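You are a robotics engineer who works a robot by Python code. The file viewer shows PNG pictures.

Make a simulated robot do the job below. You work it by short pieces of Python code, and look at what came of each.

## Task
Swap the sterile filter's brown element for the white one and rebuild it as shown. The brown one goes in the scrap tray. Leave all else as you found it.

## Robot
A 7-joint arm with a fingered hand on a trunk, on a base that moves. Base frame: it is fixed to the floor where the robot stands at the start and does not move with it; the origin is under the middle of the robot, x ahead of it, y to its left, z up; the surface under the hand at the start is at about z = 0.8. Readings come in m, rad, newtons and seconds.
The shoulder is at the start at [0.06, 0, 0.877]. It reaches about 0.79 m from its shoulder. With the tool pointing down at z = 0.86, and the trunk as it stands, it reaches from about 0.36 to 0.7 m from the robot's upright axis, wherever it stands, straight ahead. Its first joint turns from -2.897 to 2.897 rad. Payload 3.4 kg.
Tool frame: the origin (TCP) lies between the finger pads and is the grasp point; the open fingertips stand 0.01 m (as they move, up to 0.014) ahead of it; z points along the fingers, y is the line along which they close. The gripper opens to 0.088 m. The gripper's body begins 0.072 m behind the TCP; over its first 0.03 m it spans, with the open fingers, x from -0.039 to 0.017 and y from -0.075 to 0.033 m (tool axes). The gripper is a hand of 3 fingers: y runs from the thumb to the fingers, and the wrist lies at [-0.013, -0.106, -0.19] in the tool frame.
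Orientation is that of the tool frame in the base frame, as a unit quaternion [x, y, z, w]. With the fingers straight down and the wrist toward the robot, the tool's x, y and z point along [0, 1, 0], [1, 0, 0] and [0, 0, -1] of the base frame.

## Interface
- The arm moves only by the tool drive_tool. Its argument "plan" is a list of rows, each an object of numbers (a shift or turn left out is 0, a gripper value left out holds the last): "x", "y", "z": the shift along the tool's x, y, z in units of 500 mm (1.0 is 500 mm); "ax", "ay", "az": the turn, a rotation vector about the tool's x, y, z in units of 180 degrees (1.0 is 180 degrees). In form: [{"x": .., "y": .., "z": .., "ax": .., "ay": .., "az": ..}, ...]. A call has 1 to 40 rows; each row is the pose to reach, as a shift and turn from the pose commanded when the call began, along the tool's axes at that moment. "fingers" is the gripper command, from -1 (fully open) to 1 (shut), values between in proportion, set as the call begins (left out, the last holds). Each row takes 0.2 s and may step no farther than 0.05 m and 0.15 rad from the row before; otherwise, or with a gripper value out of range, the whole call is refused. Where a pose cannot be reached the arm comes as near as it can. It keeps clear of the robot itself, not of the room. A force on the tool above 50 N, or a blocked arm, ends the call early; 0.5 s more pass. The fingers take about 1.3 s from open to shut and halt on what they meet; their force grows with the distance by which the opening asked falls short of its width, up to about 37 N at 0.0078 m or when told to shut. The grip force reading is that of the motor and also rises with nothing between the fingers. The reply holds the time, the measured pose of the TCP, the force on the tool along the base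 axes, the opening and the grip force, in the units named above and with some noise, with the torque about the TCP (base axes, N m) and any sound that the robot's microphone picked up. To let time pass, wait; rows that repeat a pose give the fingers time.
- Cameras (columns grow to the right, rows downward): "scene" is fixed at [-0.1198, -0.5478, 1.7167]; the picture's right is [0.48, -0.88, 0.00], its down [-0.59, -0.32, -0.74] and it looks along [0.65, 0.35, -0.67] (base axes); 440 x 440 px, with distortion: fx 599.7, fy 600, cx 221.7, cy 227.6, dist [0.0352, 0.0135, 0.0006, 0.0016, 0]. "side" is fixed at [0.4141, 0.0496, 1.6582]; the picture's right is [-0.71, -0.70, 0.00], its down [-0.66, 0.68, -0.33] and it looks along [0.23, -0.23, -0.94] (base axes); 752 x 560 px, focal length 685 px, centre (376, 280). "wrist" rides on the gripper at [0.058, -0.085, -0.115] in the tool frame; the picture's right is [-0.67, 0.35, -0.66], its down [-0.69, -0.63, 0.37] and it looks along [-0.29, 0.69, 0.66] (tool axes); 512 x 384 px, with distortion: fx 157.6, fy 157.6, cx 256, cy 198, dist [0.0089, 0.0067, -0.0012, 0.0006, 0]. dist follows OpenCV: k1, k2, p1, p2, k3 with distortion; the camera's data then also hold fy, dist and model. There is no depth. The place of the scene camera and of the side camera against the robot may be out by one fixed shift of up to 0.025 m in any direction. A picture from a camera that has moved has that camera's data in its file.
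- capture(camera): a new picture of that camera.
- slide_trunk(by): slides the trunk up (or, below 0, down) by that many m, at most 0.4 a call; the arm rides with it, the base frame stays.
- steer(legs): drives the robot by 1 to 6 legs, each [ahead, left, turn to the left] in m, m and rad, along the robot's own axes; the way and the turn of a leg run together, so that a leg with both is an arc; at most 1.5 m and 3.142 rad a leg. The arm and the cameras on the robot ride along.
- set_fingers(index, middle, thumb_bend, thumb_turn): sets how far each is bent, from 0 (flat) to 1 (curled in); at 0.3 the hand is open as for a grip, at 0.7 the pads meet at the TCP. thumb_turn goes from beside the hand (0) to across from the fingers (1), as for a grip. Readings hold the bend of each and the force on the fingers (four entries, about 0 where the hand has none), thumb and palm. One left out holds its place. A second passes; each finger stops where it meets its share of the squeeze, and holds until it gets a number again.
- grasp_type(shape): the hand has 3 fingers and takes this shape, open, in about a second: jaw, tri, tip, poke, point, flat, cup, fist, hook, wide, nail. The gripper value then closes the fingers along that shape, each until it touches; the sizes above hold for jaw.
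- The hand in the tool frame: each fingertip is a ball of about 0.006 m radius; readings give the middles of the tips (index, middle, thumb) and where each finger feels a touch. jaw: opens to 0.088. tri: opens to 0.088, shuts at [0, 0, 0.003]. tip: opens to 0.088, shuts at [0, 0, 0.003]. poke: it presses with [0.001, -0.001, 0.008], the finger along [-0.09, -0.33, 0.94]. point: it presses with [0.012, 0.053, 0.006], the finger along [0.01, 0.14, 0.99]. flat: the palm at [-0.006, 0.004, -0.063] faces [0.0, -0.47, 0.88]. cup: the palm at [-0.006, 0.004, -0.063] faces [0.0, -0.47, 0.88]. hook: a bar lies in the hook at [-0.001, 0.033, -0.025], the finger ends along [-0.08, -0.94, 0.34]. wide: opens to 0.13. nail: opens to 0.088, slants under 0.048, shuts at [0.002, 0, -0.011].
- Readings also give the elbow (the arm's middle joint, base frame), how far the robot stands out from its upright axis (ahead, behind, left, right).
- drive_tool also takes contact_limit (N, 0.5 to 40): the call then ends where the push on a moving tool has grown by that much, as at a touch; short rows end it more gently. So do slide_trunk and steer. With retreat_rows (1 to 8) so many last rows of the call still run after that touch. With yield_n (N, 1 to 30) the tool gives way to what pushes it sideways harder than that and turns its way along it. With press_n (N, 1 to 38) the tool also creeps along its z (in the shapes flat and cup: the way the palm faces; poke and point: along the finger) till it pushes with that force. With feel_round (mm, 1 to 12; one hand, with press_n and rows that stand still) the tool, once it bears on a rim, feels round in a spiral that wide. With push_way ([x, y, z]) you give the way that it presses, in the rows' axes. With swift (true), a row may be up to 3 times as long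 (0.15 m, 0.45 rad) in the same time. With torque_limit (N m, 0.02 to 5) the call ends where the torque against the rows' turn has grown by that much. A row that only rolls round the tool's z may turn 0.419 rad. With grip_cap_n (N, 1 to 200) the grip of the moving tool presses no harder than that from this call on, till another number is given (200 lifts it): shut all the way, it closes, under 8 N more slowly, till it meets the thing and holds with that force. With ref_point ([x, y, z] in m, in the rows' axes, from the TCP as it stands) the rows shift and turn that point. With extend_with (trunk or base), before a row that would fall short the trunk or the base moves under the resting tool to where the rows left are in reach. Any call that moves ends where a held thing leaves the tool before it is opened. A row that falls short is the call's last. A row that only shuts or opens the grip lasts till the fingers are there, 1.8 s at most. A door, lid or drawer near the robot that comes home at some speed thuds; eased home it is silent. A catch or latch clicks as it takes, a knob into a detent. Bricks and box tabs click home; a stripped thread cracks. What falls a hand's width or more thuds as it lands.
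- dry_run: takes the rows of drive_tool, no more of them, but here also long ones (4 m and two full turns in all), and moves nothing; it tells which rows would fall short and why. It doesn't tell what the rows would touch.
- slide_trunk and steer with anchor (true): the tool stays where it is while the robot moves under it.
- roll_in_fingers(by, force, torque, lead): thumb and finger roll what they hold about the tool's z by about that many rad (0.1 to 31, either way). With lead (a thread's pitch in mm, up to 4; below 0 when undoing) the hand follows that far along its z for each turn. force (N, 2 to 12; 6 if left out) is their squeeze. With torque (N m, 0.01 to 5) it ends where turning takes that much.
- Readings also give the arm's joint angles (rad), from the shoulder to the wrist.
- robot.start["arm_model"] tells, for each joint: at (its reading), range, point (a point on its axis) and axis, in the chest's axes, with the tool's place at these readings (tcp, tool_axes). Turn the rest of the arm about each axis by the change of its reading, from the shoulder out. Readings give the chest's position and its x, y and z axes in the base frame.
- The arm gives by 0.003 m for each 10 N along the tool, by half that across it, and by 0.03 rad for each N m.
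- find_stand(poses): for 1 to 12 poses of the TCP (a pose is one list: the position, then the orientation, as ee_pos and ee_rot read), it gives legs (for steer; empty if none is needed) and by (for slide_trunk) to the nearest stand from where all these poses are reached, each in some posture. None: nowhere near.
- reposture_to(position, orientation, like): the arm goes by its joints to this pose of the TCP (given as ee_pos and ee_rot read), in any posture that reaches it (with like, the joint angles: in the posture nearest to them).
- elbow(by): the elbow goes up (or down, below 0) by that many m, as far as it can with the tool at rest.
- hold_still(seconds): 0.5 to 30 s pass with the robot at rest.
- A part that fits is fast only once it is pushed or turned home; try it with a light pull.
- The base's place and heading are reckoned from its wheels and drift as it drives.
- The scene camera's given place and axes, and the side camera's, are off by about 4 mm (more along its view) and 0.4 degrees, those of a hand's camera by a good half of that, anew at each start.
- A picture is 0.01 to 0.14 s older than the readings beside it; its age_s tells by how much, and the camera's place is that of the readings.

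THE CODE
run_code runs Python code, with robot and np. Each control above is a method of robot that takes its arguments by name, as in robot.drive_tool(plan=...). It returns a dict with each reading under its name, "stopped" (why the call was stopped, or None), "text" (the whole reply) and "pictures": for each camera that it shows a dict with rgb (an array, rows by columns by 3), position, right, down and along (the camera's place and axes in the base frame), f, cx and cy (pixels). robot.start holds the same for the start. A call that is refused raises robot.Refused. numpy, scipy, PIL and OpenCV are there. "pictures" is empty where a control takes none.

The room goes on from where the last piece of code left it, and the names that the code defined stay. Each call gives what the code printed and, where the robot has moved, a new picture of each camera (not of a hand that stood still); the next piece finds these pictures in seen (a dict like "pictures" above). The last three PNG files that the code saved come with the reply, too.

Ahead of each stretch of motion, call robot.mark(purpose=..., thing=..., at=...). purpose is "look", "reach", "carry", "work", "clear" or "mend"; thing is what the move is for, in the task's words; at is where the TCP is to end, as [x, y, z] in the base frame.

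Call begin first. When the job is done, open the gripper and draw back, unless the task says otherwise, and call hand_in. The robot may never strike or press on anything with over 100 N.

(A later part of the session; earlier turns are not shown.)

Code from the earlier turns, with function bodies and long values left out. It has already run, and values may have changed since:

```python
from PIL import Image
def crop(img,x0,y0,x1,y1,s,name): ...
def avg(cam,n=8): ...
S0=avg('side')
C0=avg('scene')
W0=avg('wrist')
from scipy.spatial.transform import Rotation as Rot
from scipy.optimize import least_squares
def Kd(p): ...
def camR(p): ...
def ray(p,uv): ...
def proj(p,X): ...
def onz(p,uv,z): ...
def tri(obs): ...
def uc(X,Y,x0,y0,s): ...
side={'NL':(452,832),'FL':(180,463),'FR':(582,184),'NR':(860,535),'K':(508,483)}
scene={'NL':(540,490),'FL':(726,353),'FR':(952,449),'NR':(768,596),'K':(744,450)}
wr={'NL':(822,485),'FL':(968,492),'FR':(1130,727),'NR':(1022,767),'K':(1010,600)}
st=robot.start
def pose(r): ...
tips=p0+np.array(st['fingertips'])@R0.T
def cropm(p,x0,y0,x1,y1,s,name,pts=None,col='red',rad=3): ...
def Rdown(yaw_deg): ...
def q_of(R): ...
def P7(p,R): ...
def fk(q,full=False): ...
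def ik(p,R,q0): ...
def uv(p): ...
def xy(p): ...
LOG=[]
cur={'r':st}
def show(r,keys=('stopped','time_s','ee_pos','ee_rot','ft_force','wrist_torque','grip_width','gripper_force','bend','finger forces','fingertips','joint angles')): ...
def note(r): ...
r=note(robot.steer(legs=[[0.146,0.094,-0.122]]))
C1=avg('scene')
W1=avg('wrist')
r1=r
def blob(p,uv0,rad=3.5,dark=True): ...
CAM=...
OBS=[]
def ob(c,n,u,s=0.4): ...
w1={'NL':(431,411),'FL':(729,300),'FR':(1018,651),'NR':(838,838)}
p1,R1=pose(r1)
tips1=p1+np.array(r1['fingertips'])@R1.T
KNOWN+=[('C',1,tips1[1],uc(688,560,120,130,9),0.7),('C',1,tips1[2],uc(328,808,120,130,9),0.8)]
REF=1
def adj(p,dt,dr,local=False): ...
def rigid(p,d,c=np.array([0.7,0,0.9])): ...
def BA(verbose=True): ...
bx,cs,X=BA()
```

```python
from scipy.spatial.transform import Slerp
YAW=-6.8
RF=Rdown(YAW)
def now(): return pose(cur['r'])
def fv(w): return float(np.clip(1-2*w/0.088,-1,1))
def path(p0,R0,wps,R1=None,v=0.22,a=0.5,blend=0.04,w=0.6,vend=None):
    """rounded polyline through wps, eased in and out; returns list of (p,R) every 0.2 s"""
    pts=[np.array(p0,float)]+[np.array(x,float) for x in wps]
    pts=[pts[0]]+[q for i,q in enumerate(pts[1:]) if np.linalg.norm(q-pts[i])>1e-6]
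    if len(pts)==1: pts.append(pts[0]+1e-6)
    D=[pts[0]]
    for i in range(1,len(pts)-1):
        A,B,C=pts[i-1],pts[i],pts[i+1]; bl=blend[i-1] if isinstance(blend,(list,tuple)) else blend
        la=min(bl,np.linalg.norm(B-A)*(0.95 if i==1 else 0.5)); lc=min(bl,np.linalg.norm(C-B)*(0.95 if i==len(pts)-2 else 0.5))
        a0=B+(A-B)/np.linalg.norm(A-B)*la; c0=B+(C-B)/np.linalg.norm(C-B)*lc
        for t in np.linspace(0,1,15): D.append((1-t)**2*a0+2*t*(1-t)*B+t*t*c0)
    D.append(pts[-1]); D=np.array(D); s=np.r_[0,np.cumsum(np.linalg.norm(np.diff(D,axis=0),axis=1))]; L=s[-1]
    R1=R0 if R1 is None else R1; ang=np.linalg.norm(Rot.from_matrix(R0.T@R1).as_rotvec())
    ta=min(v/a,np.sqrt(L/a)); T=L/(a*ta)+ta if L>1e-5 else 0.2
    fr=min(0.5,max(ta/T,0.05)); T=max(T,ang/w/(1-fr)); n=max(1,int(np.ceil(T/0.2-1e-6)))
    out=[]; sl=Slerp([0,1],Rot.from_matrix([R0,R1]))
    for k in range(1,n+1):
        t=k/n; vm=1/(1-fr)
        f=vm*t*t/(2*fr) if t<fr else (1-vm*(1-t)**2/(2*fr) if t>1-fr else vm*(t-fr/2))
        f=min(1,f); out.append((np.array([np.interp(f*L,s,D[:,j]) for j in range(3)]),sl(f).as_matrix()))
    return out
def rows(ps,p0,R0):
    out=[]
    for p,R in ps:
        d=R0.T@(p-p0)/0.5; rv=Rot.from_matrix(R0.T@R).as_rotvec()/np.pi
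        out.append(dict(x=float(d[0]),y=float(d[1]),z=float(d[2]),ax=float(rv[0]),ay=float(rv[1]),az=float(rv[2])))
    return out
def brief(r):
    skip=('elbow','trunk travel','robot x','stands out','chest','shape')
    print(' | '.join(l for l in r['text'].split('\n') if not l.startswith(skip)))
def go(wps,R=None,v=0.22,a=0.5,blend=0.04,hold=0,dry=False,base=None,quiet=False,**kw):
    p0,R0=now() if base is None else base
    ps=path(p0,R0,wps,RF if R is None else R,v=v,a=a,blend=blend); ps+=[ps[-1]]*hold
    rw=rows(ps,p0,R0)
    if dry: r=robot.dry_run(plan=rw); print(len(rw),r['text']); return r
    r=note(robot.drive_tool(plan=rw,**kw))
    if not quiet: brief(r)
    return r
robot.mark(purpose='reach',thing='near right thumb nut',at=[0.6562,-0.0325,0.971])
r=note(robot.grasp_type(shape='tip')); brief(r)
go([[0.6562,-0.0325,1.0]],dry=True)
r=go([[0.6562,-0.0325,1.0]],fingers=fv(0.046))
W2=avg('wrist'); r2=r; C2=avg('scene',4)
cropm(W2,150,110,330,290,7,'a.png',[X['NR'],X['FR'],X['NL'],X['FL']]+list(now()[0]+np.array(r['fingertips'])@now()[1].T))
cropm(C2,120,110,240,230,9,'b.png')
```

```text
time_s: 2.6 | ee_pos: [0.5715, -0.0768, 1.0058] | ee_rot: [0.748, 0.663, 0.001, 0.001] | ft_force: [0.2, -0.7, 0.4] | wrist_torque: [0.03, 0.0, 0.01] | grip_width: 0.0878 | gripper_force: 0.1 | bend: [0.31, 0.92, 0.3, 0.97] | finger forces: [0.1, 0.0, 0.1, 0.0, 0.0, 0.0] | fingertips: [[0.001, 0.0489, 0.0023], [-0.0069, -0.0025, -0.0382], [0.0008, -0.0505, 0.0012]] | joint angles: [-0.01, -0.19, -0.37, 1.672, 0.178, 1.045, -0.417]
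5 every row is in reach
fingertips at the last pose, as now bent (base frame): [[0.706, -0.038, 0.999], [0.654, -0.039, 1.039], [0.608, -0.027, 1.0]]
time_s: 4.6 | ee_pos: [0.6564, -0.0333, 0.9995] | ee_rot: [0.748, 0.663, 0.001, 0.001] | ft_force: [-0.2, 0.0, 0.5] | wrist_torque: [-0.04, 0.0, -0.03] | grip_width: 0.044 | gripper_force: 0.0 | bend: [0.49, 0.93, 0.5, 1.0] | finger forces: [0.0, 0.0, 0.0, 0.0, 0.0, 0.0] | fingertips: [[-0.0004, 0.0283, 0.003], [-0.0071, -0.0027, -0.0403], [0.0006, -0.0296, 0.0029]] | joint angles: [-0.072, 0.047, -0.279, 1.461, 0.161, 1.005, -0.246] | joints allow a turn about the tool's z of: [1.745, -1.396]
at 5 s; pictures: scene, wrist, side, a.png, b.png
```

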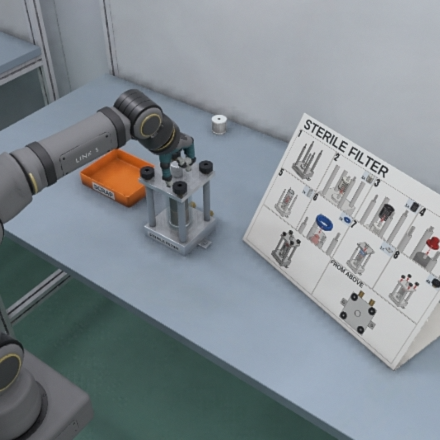

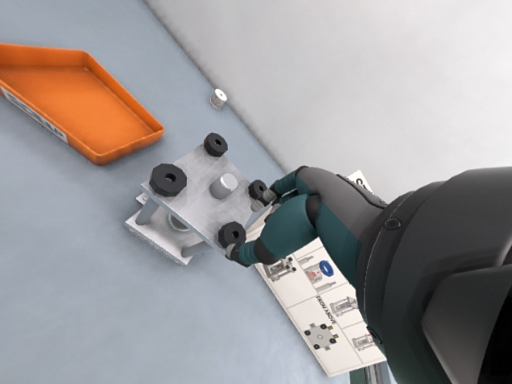

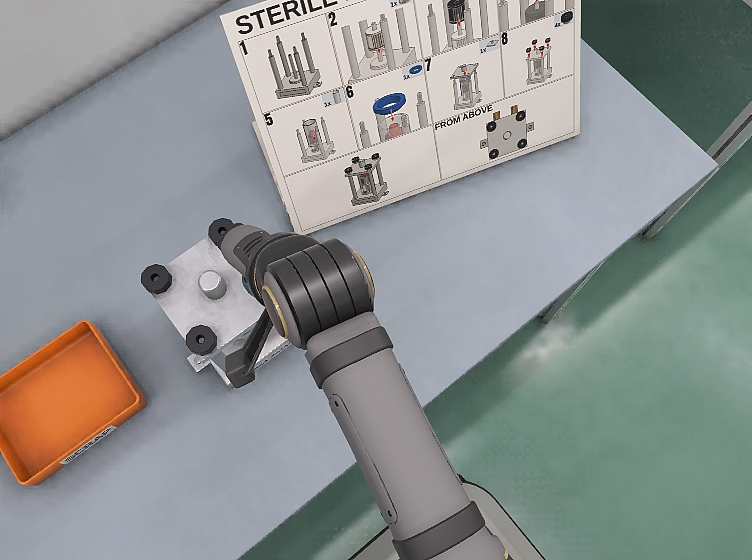

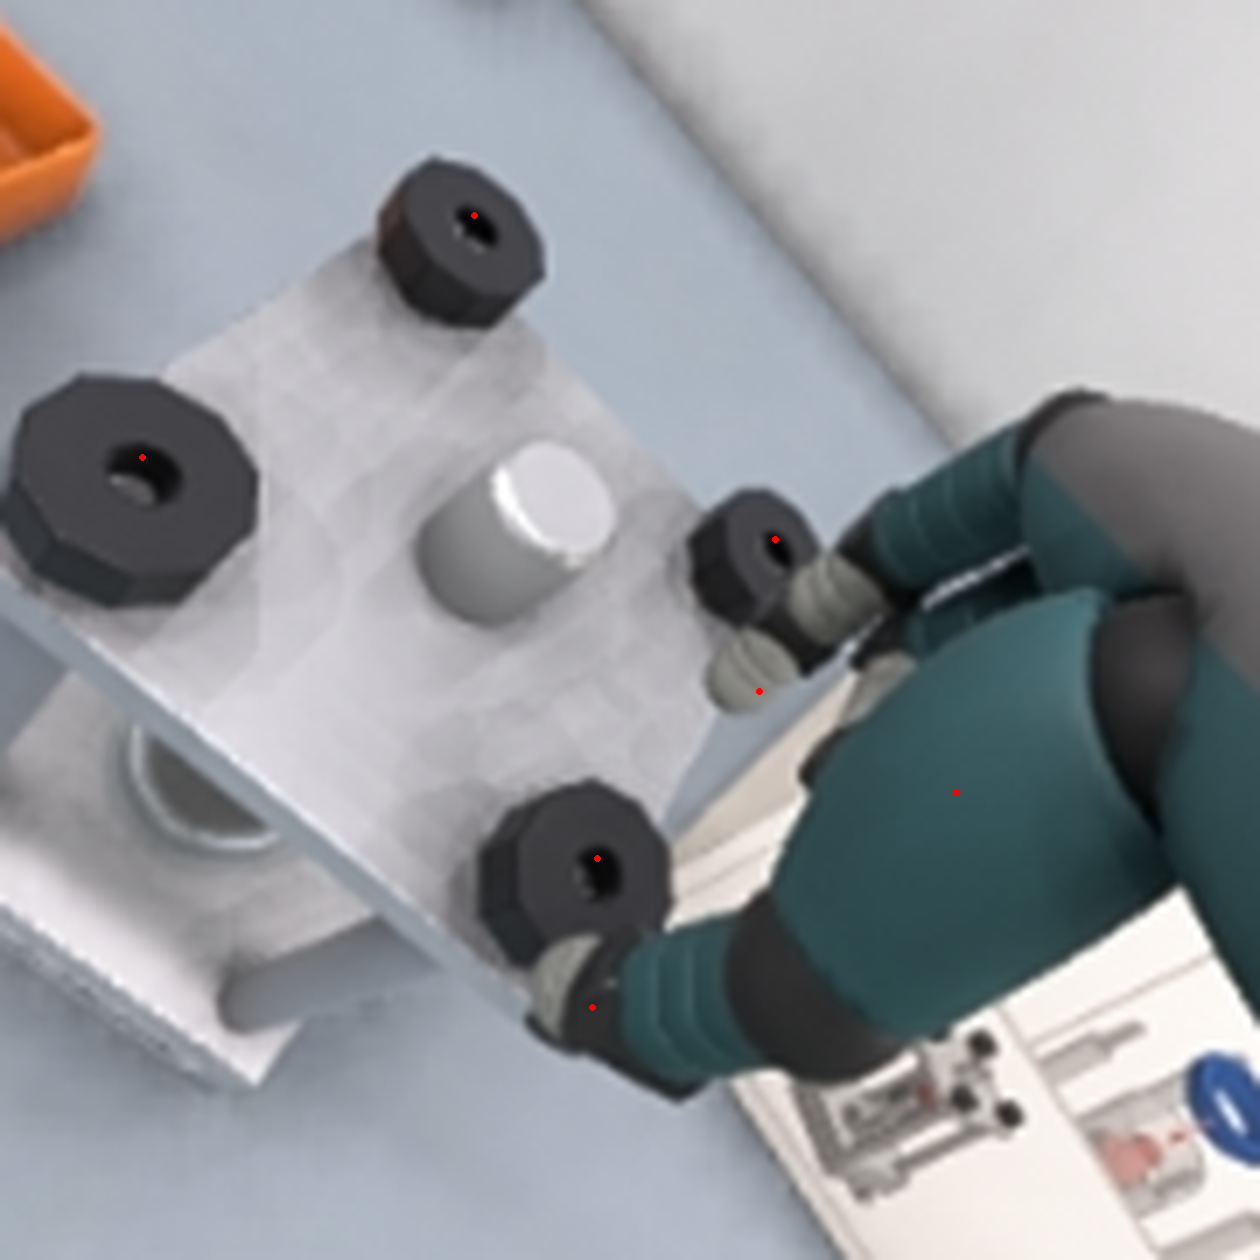

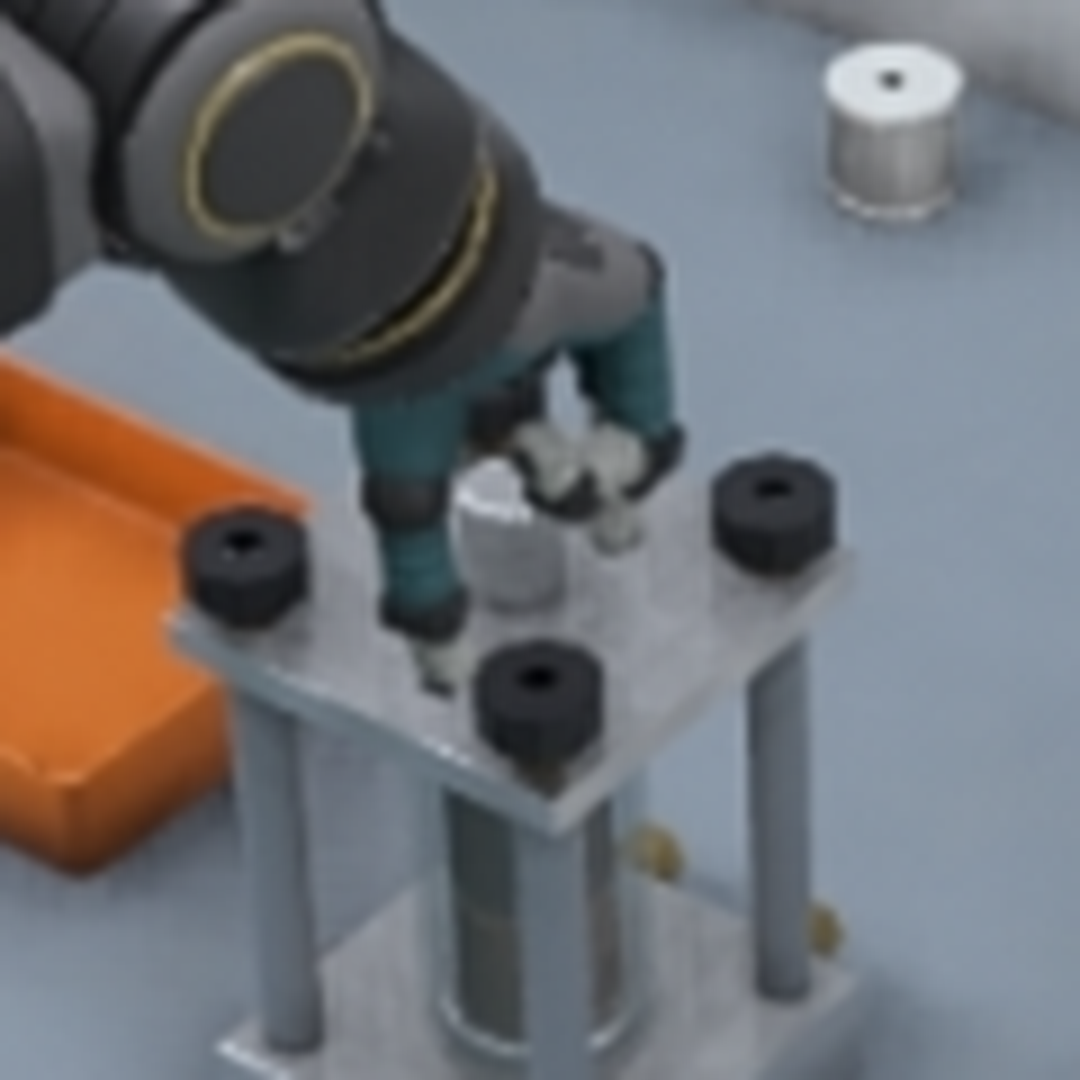

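```python
ps=[robot.capture(camera='wrist')['pictures']['wrist'] for i in range(4)]
for p in ps: print(p['position'],p['along'])
CAM['W2']=dict(p=W2,kind='wrist',stand=1)
for k,u in {'NL':(142,474),'FL':(476,226),'NR':(598,873),'K':(552,501),'bNR':(259,1087)}.items(): ob('W2',k,uc(*u,150,110,7),0.3 if k!='bNR' else 0.5)
ob('W2','FR',uc(777,551,150,110,7),0.5)
ob('W2','white',blob(W2,(221,95),2.2),0.4); print(blob(W2,(221,95),2.2))
p2,R2=pose(r2); t2=p2+np.array(r2['fingertips'])@R2.T
KNOWN+=[('W2',1,t2[0],uc(753,672,150,110,7),0.8),('C',1,t2[0],uc(617,528,120,110,9),0.7)]
bx,cs,X=BA()
cen=np.mean([X[k] for k in('NL','FL','FR','NR')],0); print(cen)
cropm(cs['W2'],0,30,330,290,4,'a.png',list(X.values())+list(t2))
```

```text
[0.5775 0.0357 1.115 ] [ 0.6541 -0.3672 -0.6613]
[0.5775 0.0357 1.115 ] [ 0.6541 -0.3672 -0.6613]
[0.5775 0.0357 1.115 ] [ 0.6541 -0.3672 -0.6613]
[0.5775 0.0357 1.115 ] [ 0.6541 -0.3672 -0.6613]
[220.7492  94.4501]
cost 22.30556826804633 n 168
common [ 0.0058 -0.0021 -0.0167  0.0027] side [ 0.0023  0.0002  0.0004  0.0007  0.0009 -0.0022] scene [-0.0003 -0.0012  0.0063  0.0004  0.003   0.0004]
wrist [ 0.001   0.0011 -0.001   0.0023 -0.0023  0.0007] +- [0.0009 0.0009 0.0013 0.0024 0.0026 0.0024] {0: array([-0.0012,  0.0009,  0.0008,  0.0049]), 1: array([0., 0., 0., 0.])}
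FL [0.7458 0.0381 0.9765] +- [0.0015 0.0009 0.0012] uv [0.7356 0.1287 0.9765] []
FR [ 0.7359 -0.0448  0.9758] +- [0.0014 0.0008 0.0012] uv [0.7359 0.0452 0.9758] []
K [0.6998 0.0018 0.983 ] +- [0.0013 0.0008 0.0013] uv [0.6943 0.087  0.983 ] []
NL [0.6625 0.0481 0.977 ] +- [0.0012 0.0008 0.0012] uv [0.6517 0.1285 0.977 ] []
NR [ 0.6526 -0.0347  0.9767] +- [0.0011 0.0007 0.0011] uv [0.652  0.0451 0.9767] []
bNL [0.6506 0.063  0.829 ] +- [0.0016 0.0011 0.0024] uv [0.638  0.1418 0.829 ] []
bNR [ 0.6379 -0.047   0.828 ] +- [0.0013 0.0009 0.0021] uv [0.6389 0.0311 0.828 ] []
lidNL [0.6525 0.0641 0.9548] +- [0.0016 0.001  0.0016] uv [0.6399 0.1432 0.9548] [('S', [-0.2, -0.7])]
lidNR [ 0.6377 -0.0468  0.9573] +- [0.0015 0.0009 0.0017] uv [0.6387 0.0312 0.9573] []
shL [ 0.7385 -0.1312  0.8048] +- [0.0019 0.0012 0.0026] uv [ 0.7489 -0.0402  0.8048] []
shR [ 0.571  -0.5141  0.8051] +- [0.0019 0.0027 0.0025] uv [ 0.6294 -0.4407  0.8051] []
shTL [ 0.877  -0.1911  1.0634] +- [0.0022 0.0014 0.0015] uv [ 0.8937 -0.0828  1.0634] []
tabR [ 0.6778 -0.0741  0.8047] +- [0.0023 0.0012 0.003 ] uv [0.6818 0.009  0.8047] []
white [1.09   0.1228 0.8387] +- [0.0059 0.0022 0.0037] uv [1.0669 0.2547 0.8387] []
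[0.6992 0.0017 0.9765]
at 5 s; pictures: a.png
```

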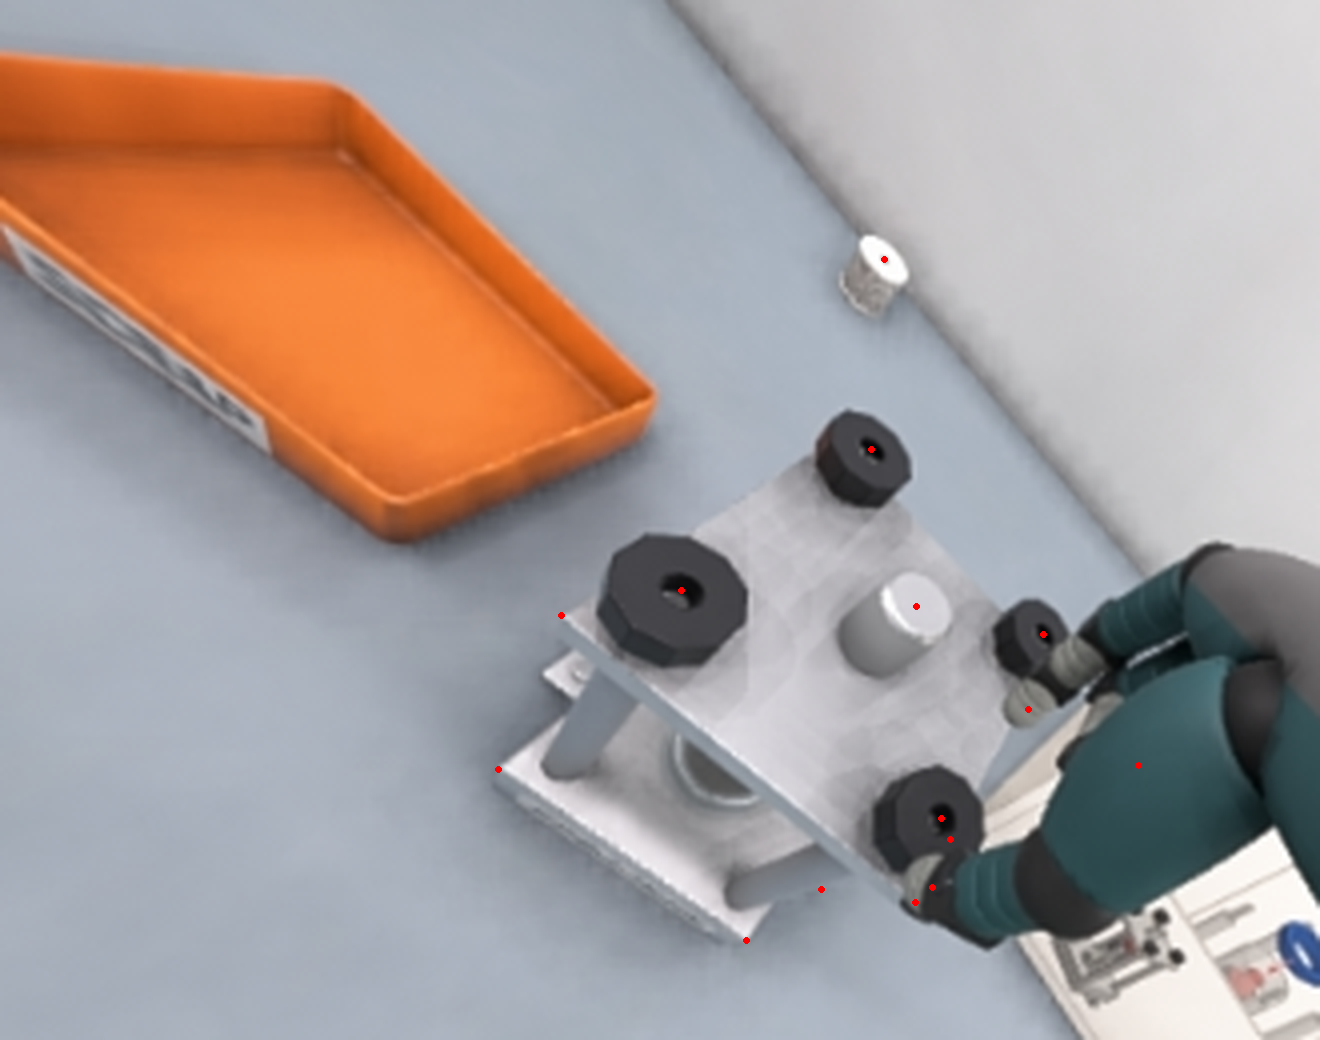

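```python
r=go([[0.6535,-0.0342,0.9895],[0.6533,-0.0343,0.973]],v=0.08,blend=0.008)
W3=avg('wrist'); r3=r; C3=avg('scene',6)
def wcam(p): return adj(p,bx[16:19],bx[19:22],True)
def tipsw(r):
    p,R=pose(r); return p+np.array(r['fingertips'])@R.T
cropm(wcam(W3),130,100,330,290,6,'a.png',[X['NR'],X['FR'],X['NL'],X['FL']]+list(tipsw(r)))
def fixc(p,k):
    q=dict(cs[k]); q['rgb']=p['rgb']; return q
cropm(fixc(C3,'C'),145,145,215,215,14,'b.png',[X['NR']]+list(tipsw(r)))
```

```text
time_s: 5.7 | ee_pos: [0.6539, -0.0337, 0.9737] | ee_rot: [0.748, 0.663, 0.0, 0.0] | ft_force: [0.8, -0.6, 0.1] | wrist_torque: [0.01, 0.03, 0.01] | grip_width: 0.044 | gripper_force: 0.0 | bend: [0.49, 0.93, 0.5, 1.0] | finger forces: [0.0, 0.1, 0.1, 0.1, 0.0, 0.0] | fingertips: [[-0.0004, 0.0283, 0.003], [-0.0068, -0.0025, -0.0385], [0.0006, -0.0296, 0.0029]] | joint angles: [-0.07, 0.028, -0.279, 1.566, 0.166, 0.92, -0.264] | joints allow a turn about the tool's z of: [1.92, -1.571]
at 6 s; pictures: scene, wrist, side, a.png, b.png
```

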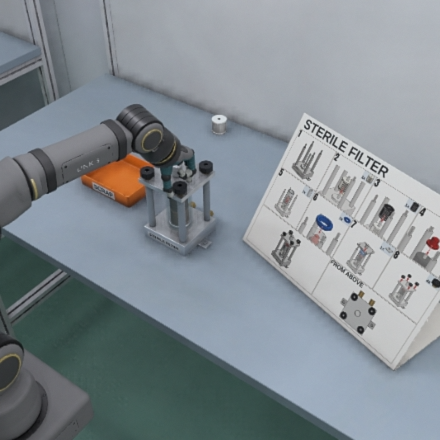

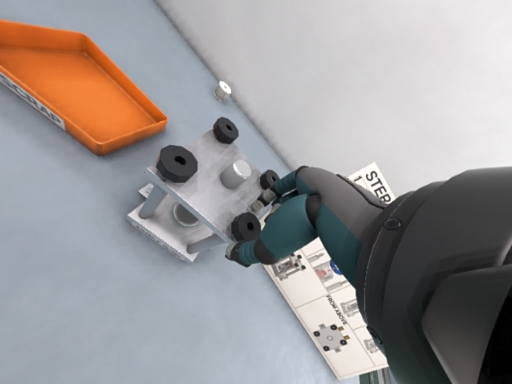

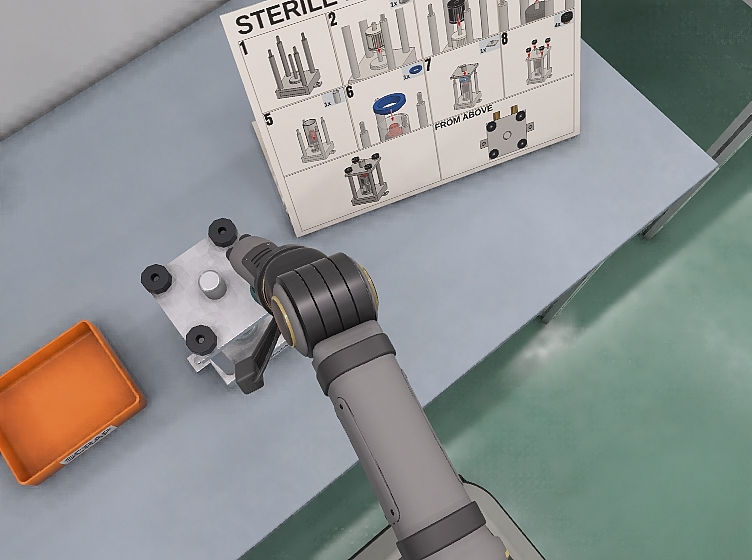

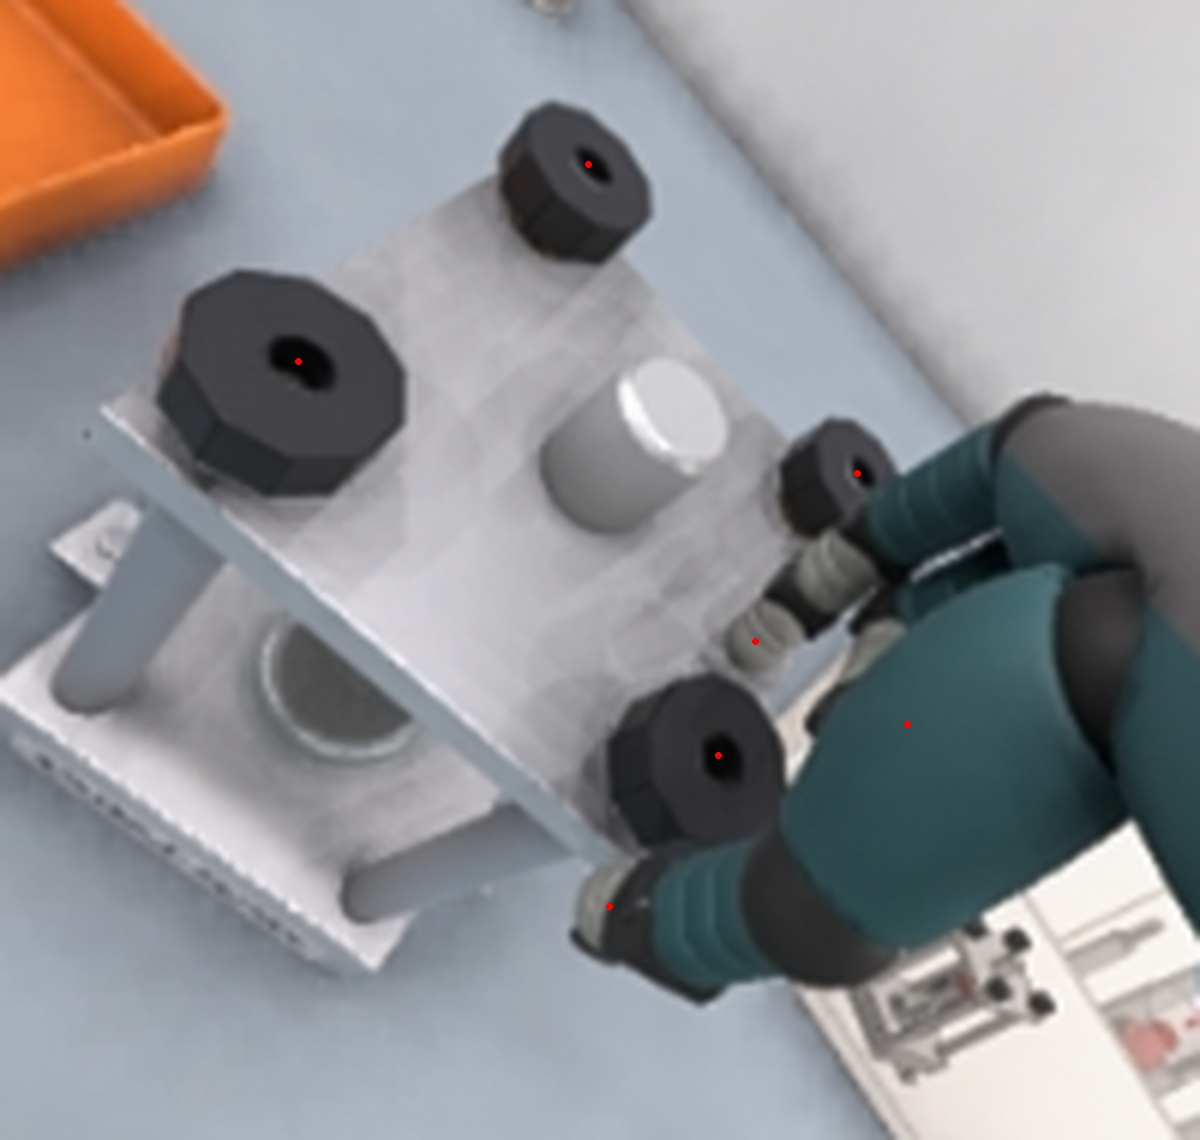

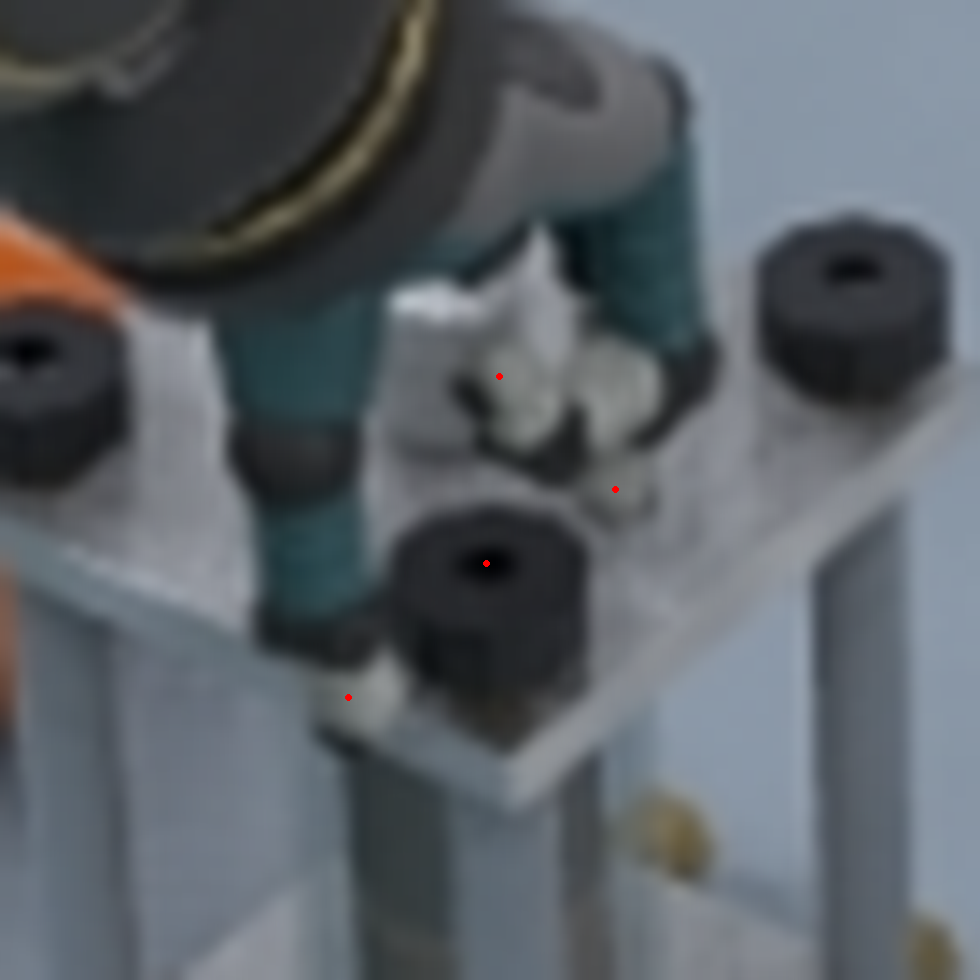

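```python
CAM['W3']=dict(p=W3,kind='wrist',stand=1)
for k,u in {'NL':(301,363),'FL':(593,165),'NR':(723,757),'K':(672,415),'FR':(862,472)}.items(): ob('W3',k,uc(*u,130,100,6),0.3)
ob('W3','bNR',uc(375,972,130,100,6),0.5); ob('W3','lidNL',uc(100,407,130,100,6),0.5)
KNOWN+=[('C',1,tipsw(r3)[0],uc(617,492,145,145,14),0.6),('C',1,tipsw(r3)[2],uc(355,700,145,145,14),0.6)]
bx,cs,X=BA(False)
for k in ('NR','NL','FL','FR','K','shL','lidNR'): print(k,X[k])
print(bx[16:22])
tg=X['NR'].copy(); tg[2]=0.9735
robot.mark(purpose='work',thing='near right thumb nut',at=[float(a) for a in tg])
r=go([tg],fingers=1,grip_cap_n=6,hold=3)
```

```text
NR [ 0.6523 -0.0347  0.9771]
NL [0.6622 0.0481 0.9774]
FL [0.7453 0.038  0.977 ]
FR [ 0.7355 -0.0447  0.9765]
K [0.6995 0.0017 0.9831]
shL [ 0.7381 -0.131   0.8056]
lidNR [ 0.6375 -0.0467  0.9577]
[ 0.0008  0.001  -0.0012  0.0024 -0.003   0.0002]
time_s: 7.2 | ee_pos: [0.6539, -0.0345, 0.9739] | ee_rot: [0.748, 0.663, -0.001, 0.001] | ft_force: [-0.1, 0.9, -1.1] | mean force: [-0.07, -0.17, 0.21] | wrist_torque: [0.0, -0.02, 0.01] | grip_width: 0.024 | gripper_force: 6.3 | bend: [0.59, 0.95, 0.59, 1.0] | finger forces: [4.7, 0.0, 0.1, 0.1, 5.0, 0.0] | fingertips: [[0.0005, 0.0184, 0.0026], [-0.0073, -0.0029, -0.0416], [0.0001, -0.0184, 0.0029]] | touch: [[-0.0003, 0.0136, 0.0031], -, [0.0001, -0.0147, 0.0027]] | joint angles: [-0.07, 0.024, -0.279, 1.571, 0.164, 0.918, -0.265] | joints allow a turn about the tool's z of: [1.92, -1.571]
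at 7 s; pictures: scene, wrist, side
```

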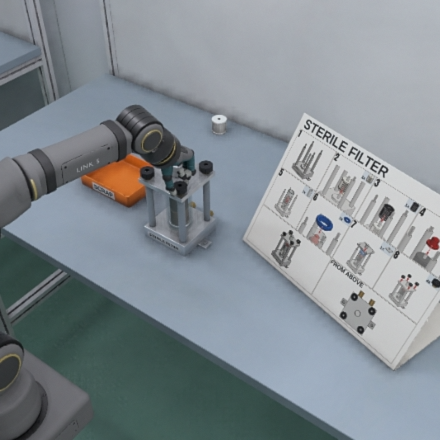

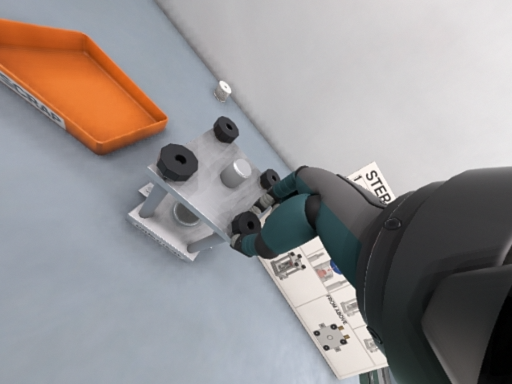

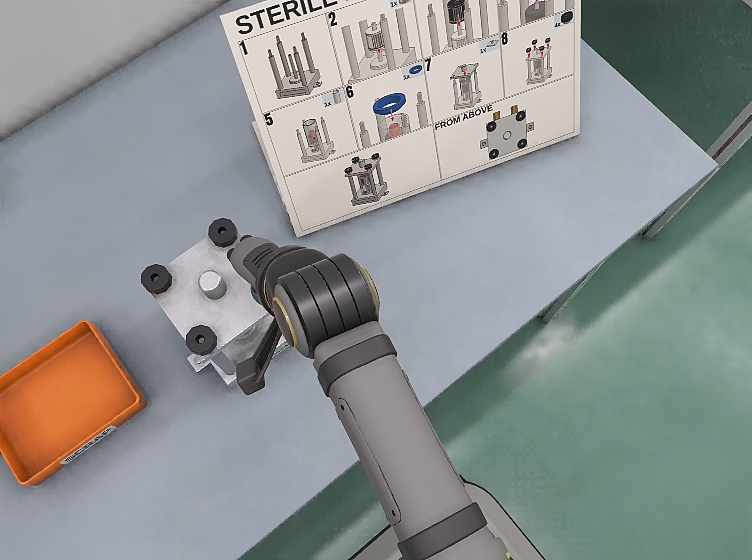

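```python
r4=r; W4=avg('wrist',4); C4=avg('scene',6)
r=note(robot.roll_in_fingers(by=-6.28,force=8,lead=-1.0)); print(r['text'])
W5=avg('wrist',4); C5=avg('scene',6); r5=r
def side_by(ims,name):
    W=sum(i.width for i in ims); H=max(i.height for i in ims); o=Image.new('RGB',(W,H)); x=0
    for i in ims: o.paste(i,(x,0)); x+=i.width
    o.save(name)
side_by([cropm(wcam(W4),210,180,290,270,8,None,[X['NR']]),cropm(wcam(W5),210,180,290,270,8,None,[X['NR']])],'a.png')
side_by([cropm(fixc(C4,'C'),155,160,205,210,13,None,[X['NR']]),cropm(fixc(C5,'C'),155,160,205,210,13,None,[X['NR']])],'b.png')
```

```text
time_s: 47.2
ee_pos: [0.653, -0.0344, 0.9744]
ee_rot: [0.319, 0.948, -0.002, -0.003]
ft_force: [0.3, 0.0, 0.3]
mean force: [0.03, 0.11, -0.05]
wrist_torque: [0.01, 0.02, -0.01]
grip_width: 0.0334
gripper_force: 0.1
shape: tip
bend: [0.54, 0.94, 0.54, 1.0]
finger forces: [0.1, 0.0, 0.0, 0.1, 0.0, 0.0]
fingertips: [[-0.0001, 0.0229, 0.0047], [-0.007, -0.0043, -0.0399], [0.0005, -0.0247, 0.0015]]
joint angles: [0.234, 0.394, -0.194, 1.096, 0.709, 1.571, -1.421]
elbow: [0.3334, 0.0248, 1.1038]
trunk travel left (down, up): [-0.35, 0.24]
robot x, y, heading: [0.1572, 0.0816, -0.12]
stands out: [0.544, 0.264, 0.27, 0.279]
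chest position: [0.1539, 0.0847, 0.8753]
chest axes: [[0.9928, -0.1199, 0.0002], [0.1199, 0.9928, -0.0003], [-0.0001, 0.0003, 1.0]]
fingers rolled: -6.283
strokes: 4
at 47 s; pictures: scene, wrist, side, a.png, b.png
```

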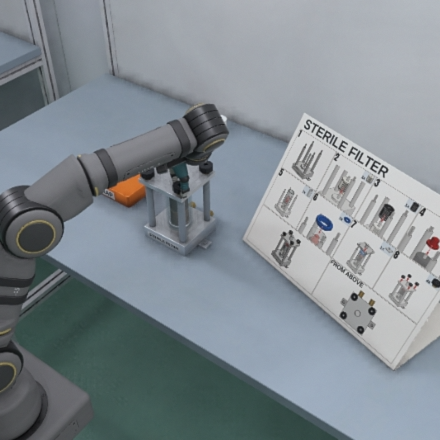

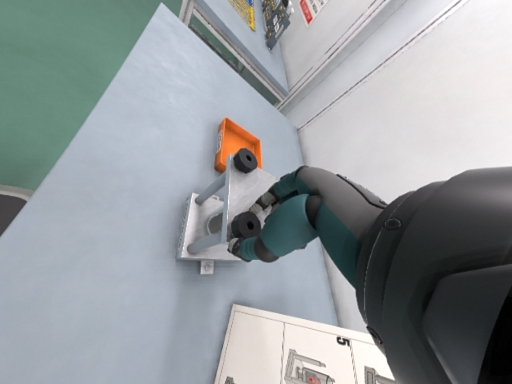

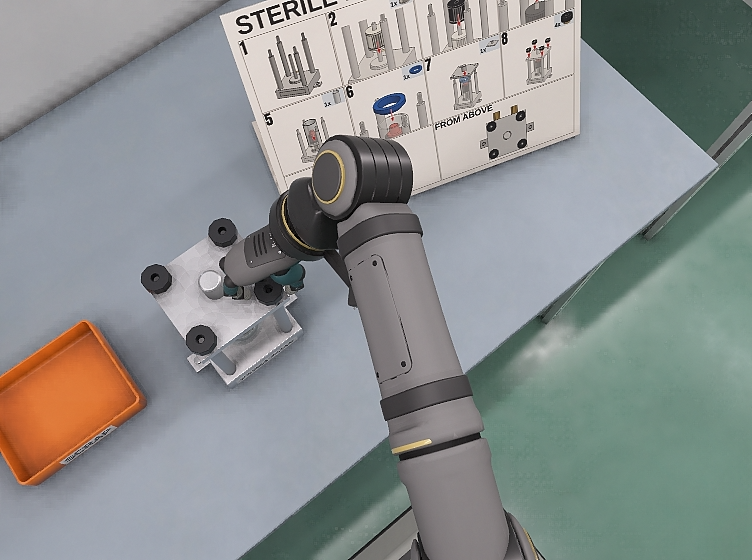

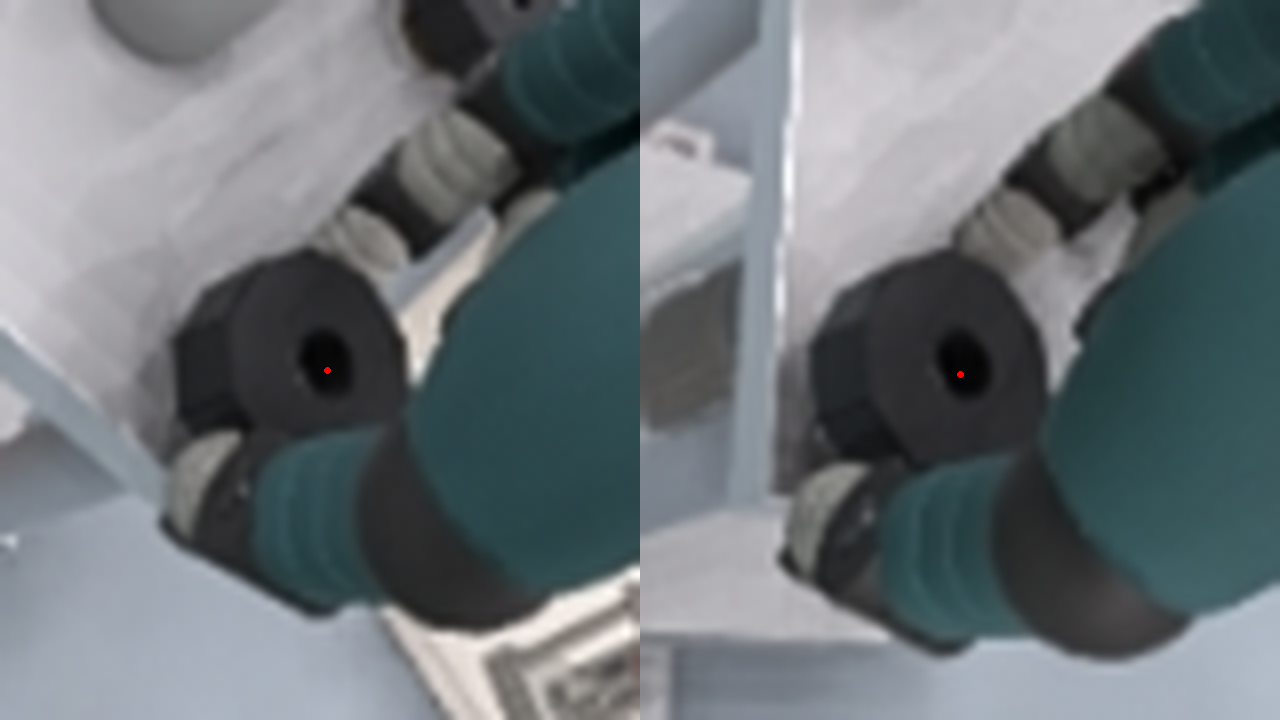

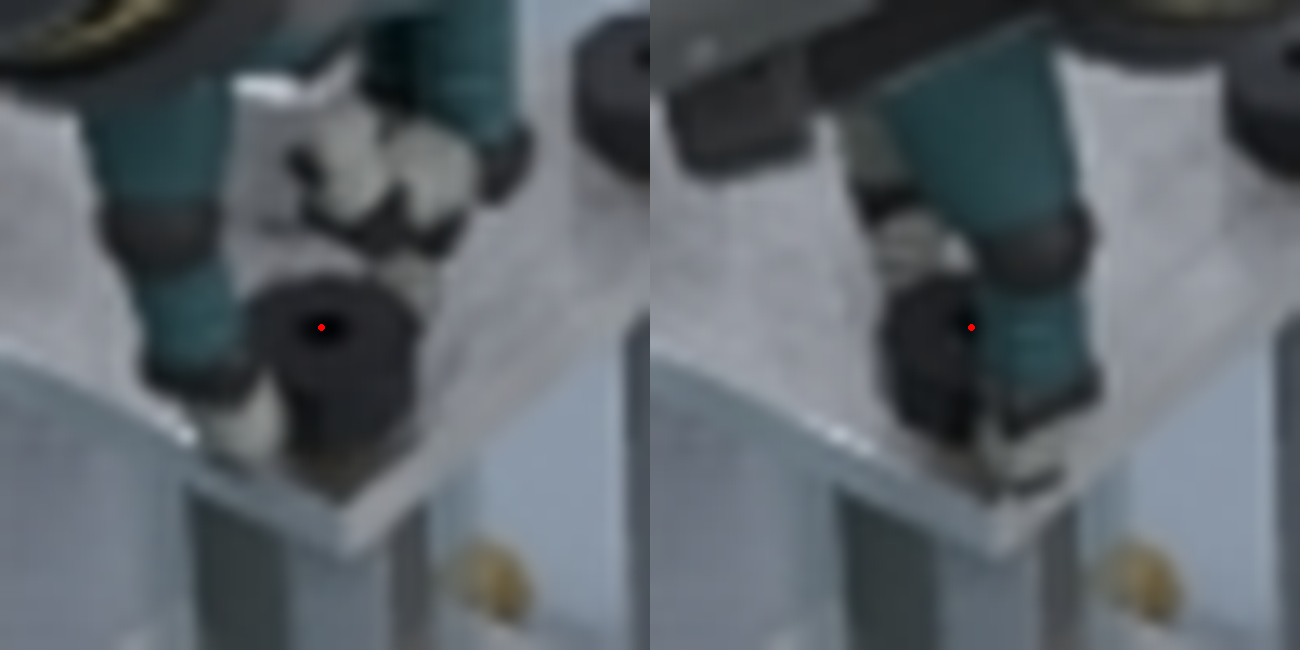

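```python
import time
for W,r in ((W4,r4),(W5,r5)):
    u=blob(W,(250,225),5); o,v=ray(wcam(W),u); p,R=pose(r)
    ol=R.T@(o-p); vl=R.T@v
    t=-(ol[:2]@vl[:2]+0.0005*vl[1])/(vl[:2]@vl[:2]); print(u,ol+t*vl,p)
S5=avg('side',6)
side_by([cropm(S0,245,268,295,318,13,None),cropm(S5,245,268,295,318,13,None)],'a.png')
cropm(wcam(W5),160,100,330,290,6,'b.png',list(X.values()))
```

```text
[250.2552 224.7477] [ 0.0001 -0.0004 -0.0027] [ 0.6539 -0.0345  0.9739]
[249.9755 225.1775] [ 0.0009  0.0001 -0.0035] [ 0.653  -0.0344  0.9744]
at 47 s; pictures: a.png, b.png
```

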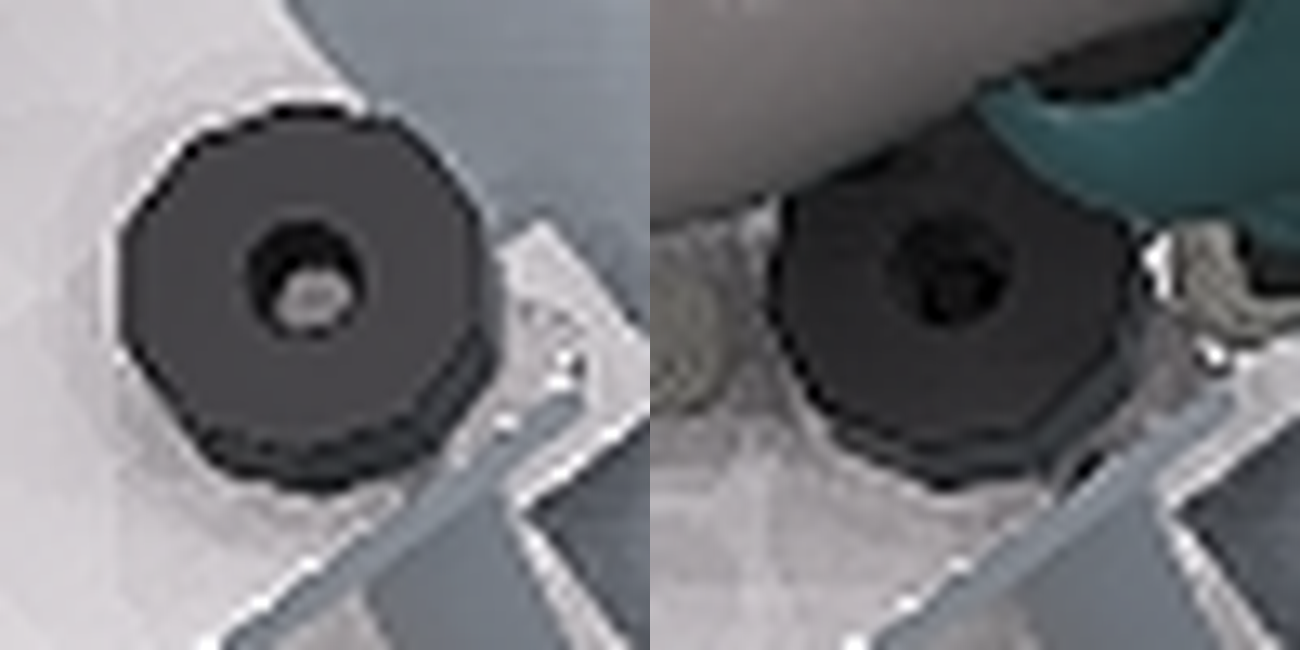

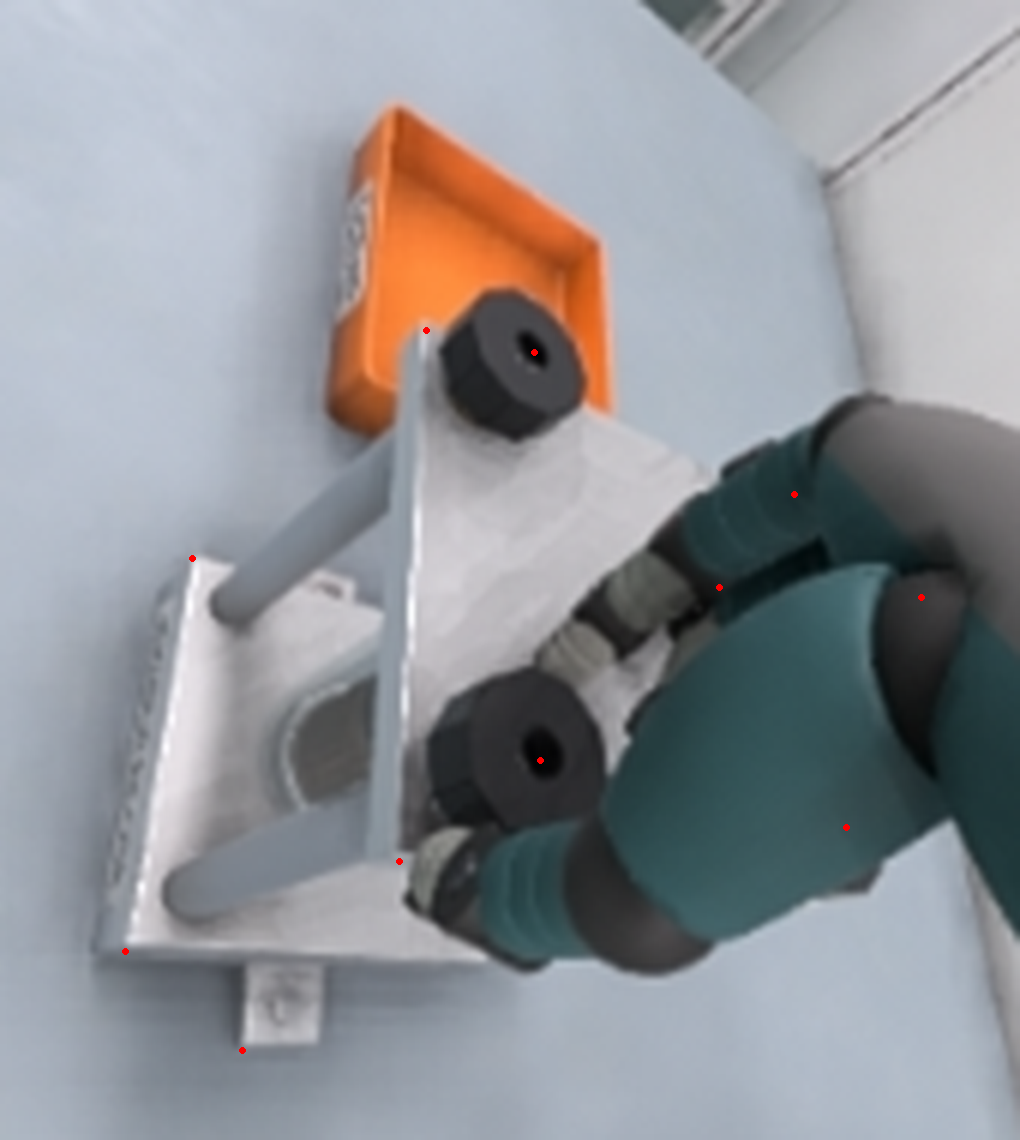

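```python
t0=time.time()
r=note(robot.roll_in_fingers(by=-18.85,force=8,lead=-1.1)); print(r['text'],time.time()-t0)
def nutpic(r,name='a.png'):
    W=avg('wrist',3); C=avg('scene',4); p,R=pose(r)
    u=blob(W,(250,225),5); o,v=ray(wcam(W),u)
    ol=R.T@(o-p); vl=R.T@v
    t=-(ol[:2]@vl[:2]+0.0005*vl[1])/(vl[:2]@vl[:2]); print('hole px',u,'in tool',ol+t*vl,'world',p+R@(ol+t*vl))
    c=proj(cs['C'],p)[0].astype(int)
    side_by([cropm(wcam(W),200,175,295,275,8,None),cropm(C,c[0]-25,c[1]-28,c[0]+25,c[1]+29,14,None)],name)
    return W
W6=nutpic(r)
```

```text
time_s: 118.3
ee_pos: [0.6529, -0.0365, 0.9762]
ee_rot: [0.239, 0.971, -0.001, -0.006]
ft_force: [0.4, 0.1, -0.2]
mean force: [-0.48, 0.31, 0.16]
wrist_torque: [0.0, 0.0, -0.02]
grip_width: 0.0301
gripper_force: 0.0
shape: tip
bend: [0.55, 0.93, 0.56, 1.0]
finger forces: [0.0, 0.0, 0.1, 0.0, 0.0, 0.1]
fingertips: [[0.0001, 0.0219, 0.0043], [-0.0071, -0.004, -0.0397], [-0.0004, -0.0232, 0.0029]]
joint angles: [0.284, 0.506, -0.14, 0.923, 0.717, 1.717, -1.504]
elbow: [0.3565, 0.0086, 1.0894]
trunk travel left (down, up): [-0.35, 0.24]
robot x, y, heading: [0.1572, 0.0816, -0.12]
stands out: [0.546, 0.264, 0.27, 0.279]
chest position: [0.1539, 0.0847, 0.8753]
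chest axes: [[0.9928, -0.1199, 0.0001], [0.1199, 0.9928, -0.0003], [-0.0001, 0.0003, 1.0]]
fingers rolled: -9.599
strokes: 7 89.02048778533936
hole px [248.4904 223.6502] in tool [ 0.0017  0.0006 -0.0042] world [ 0.6517 -0.0352  0.9804]
at 118 s; pictures: scene, wrist, side, a.png
```

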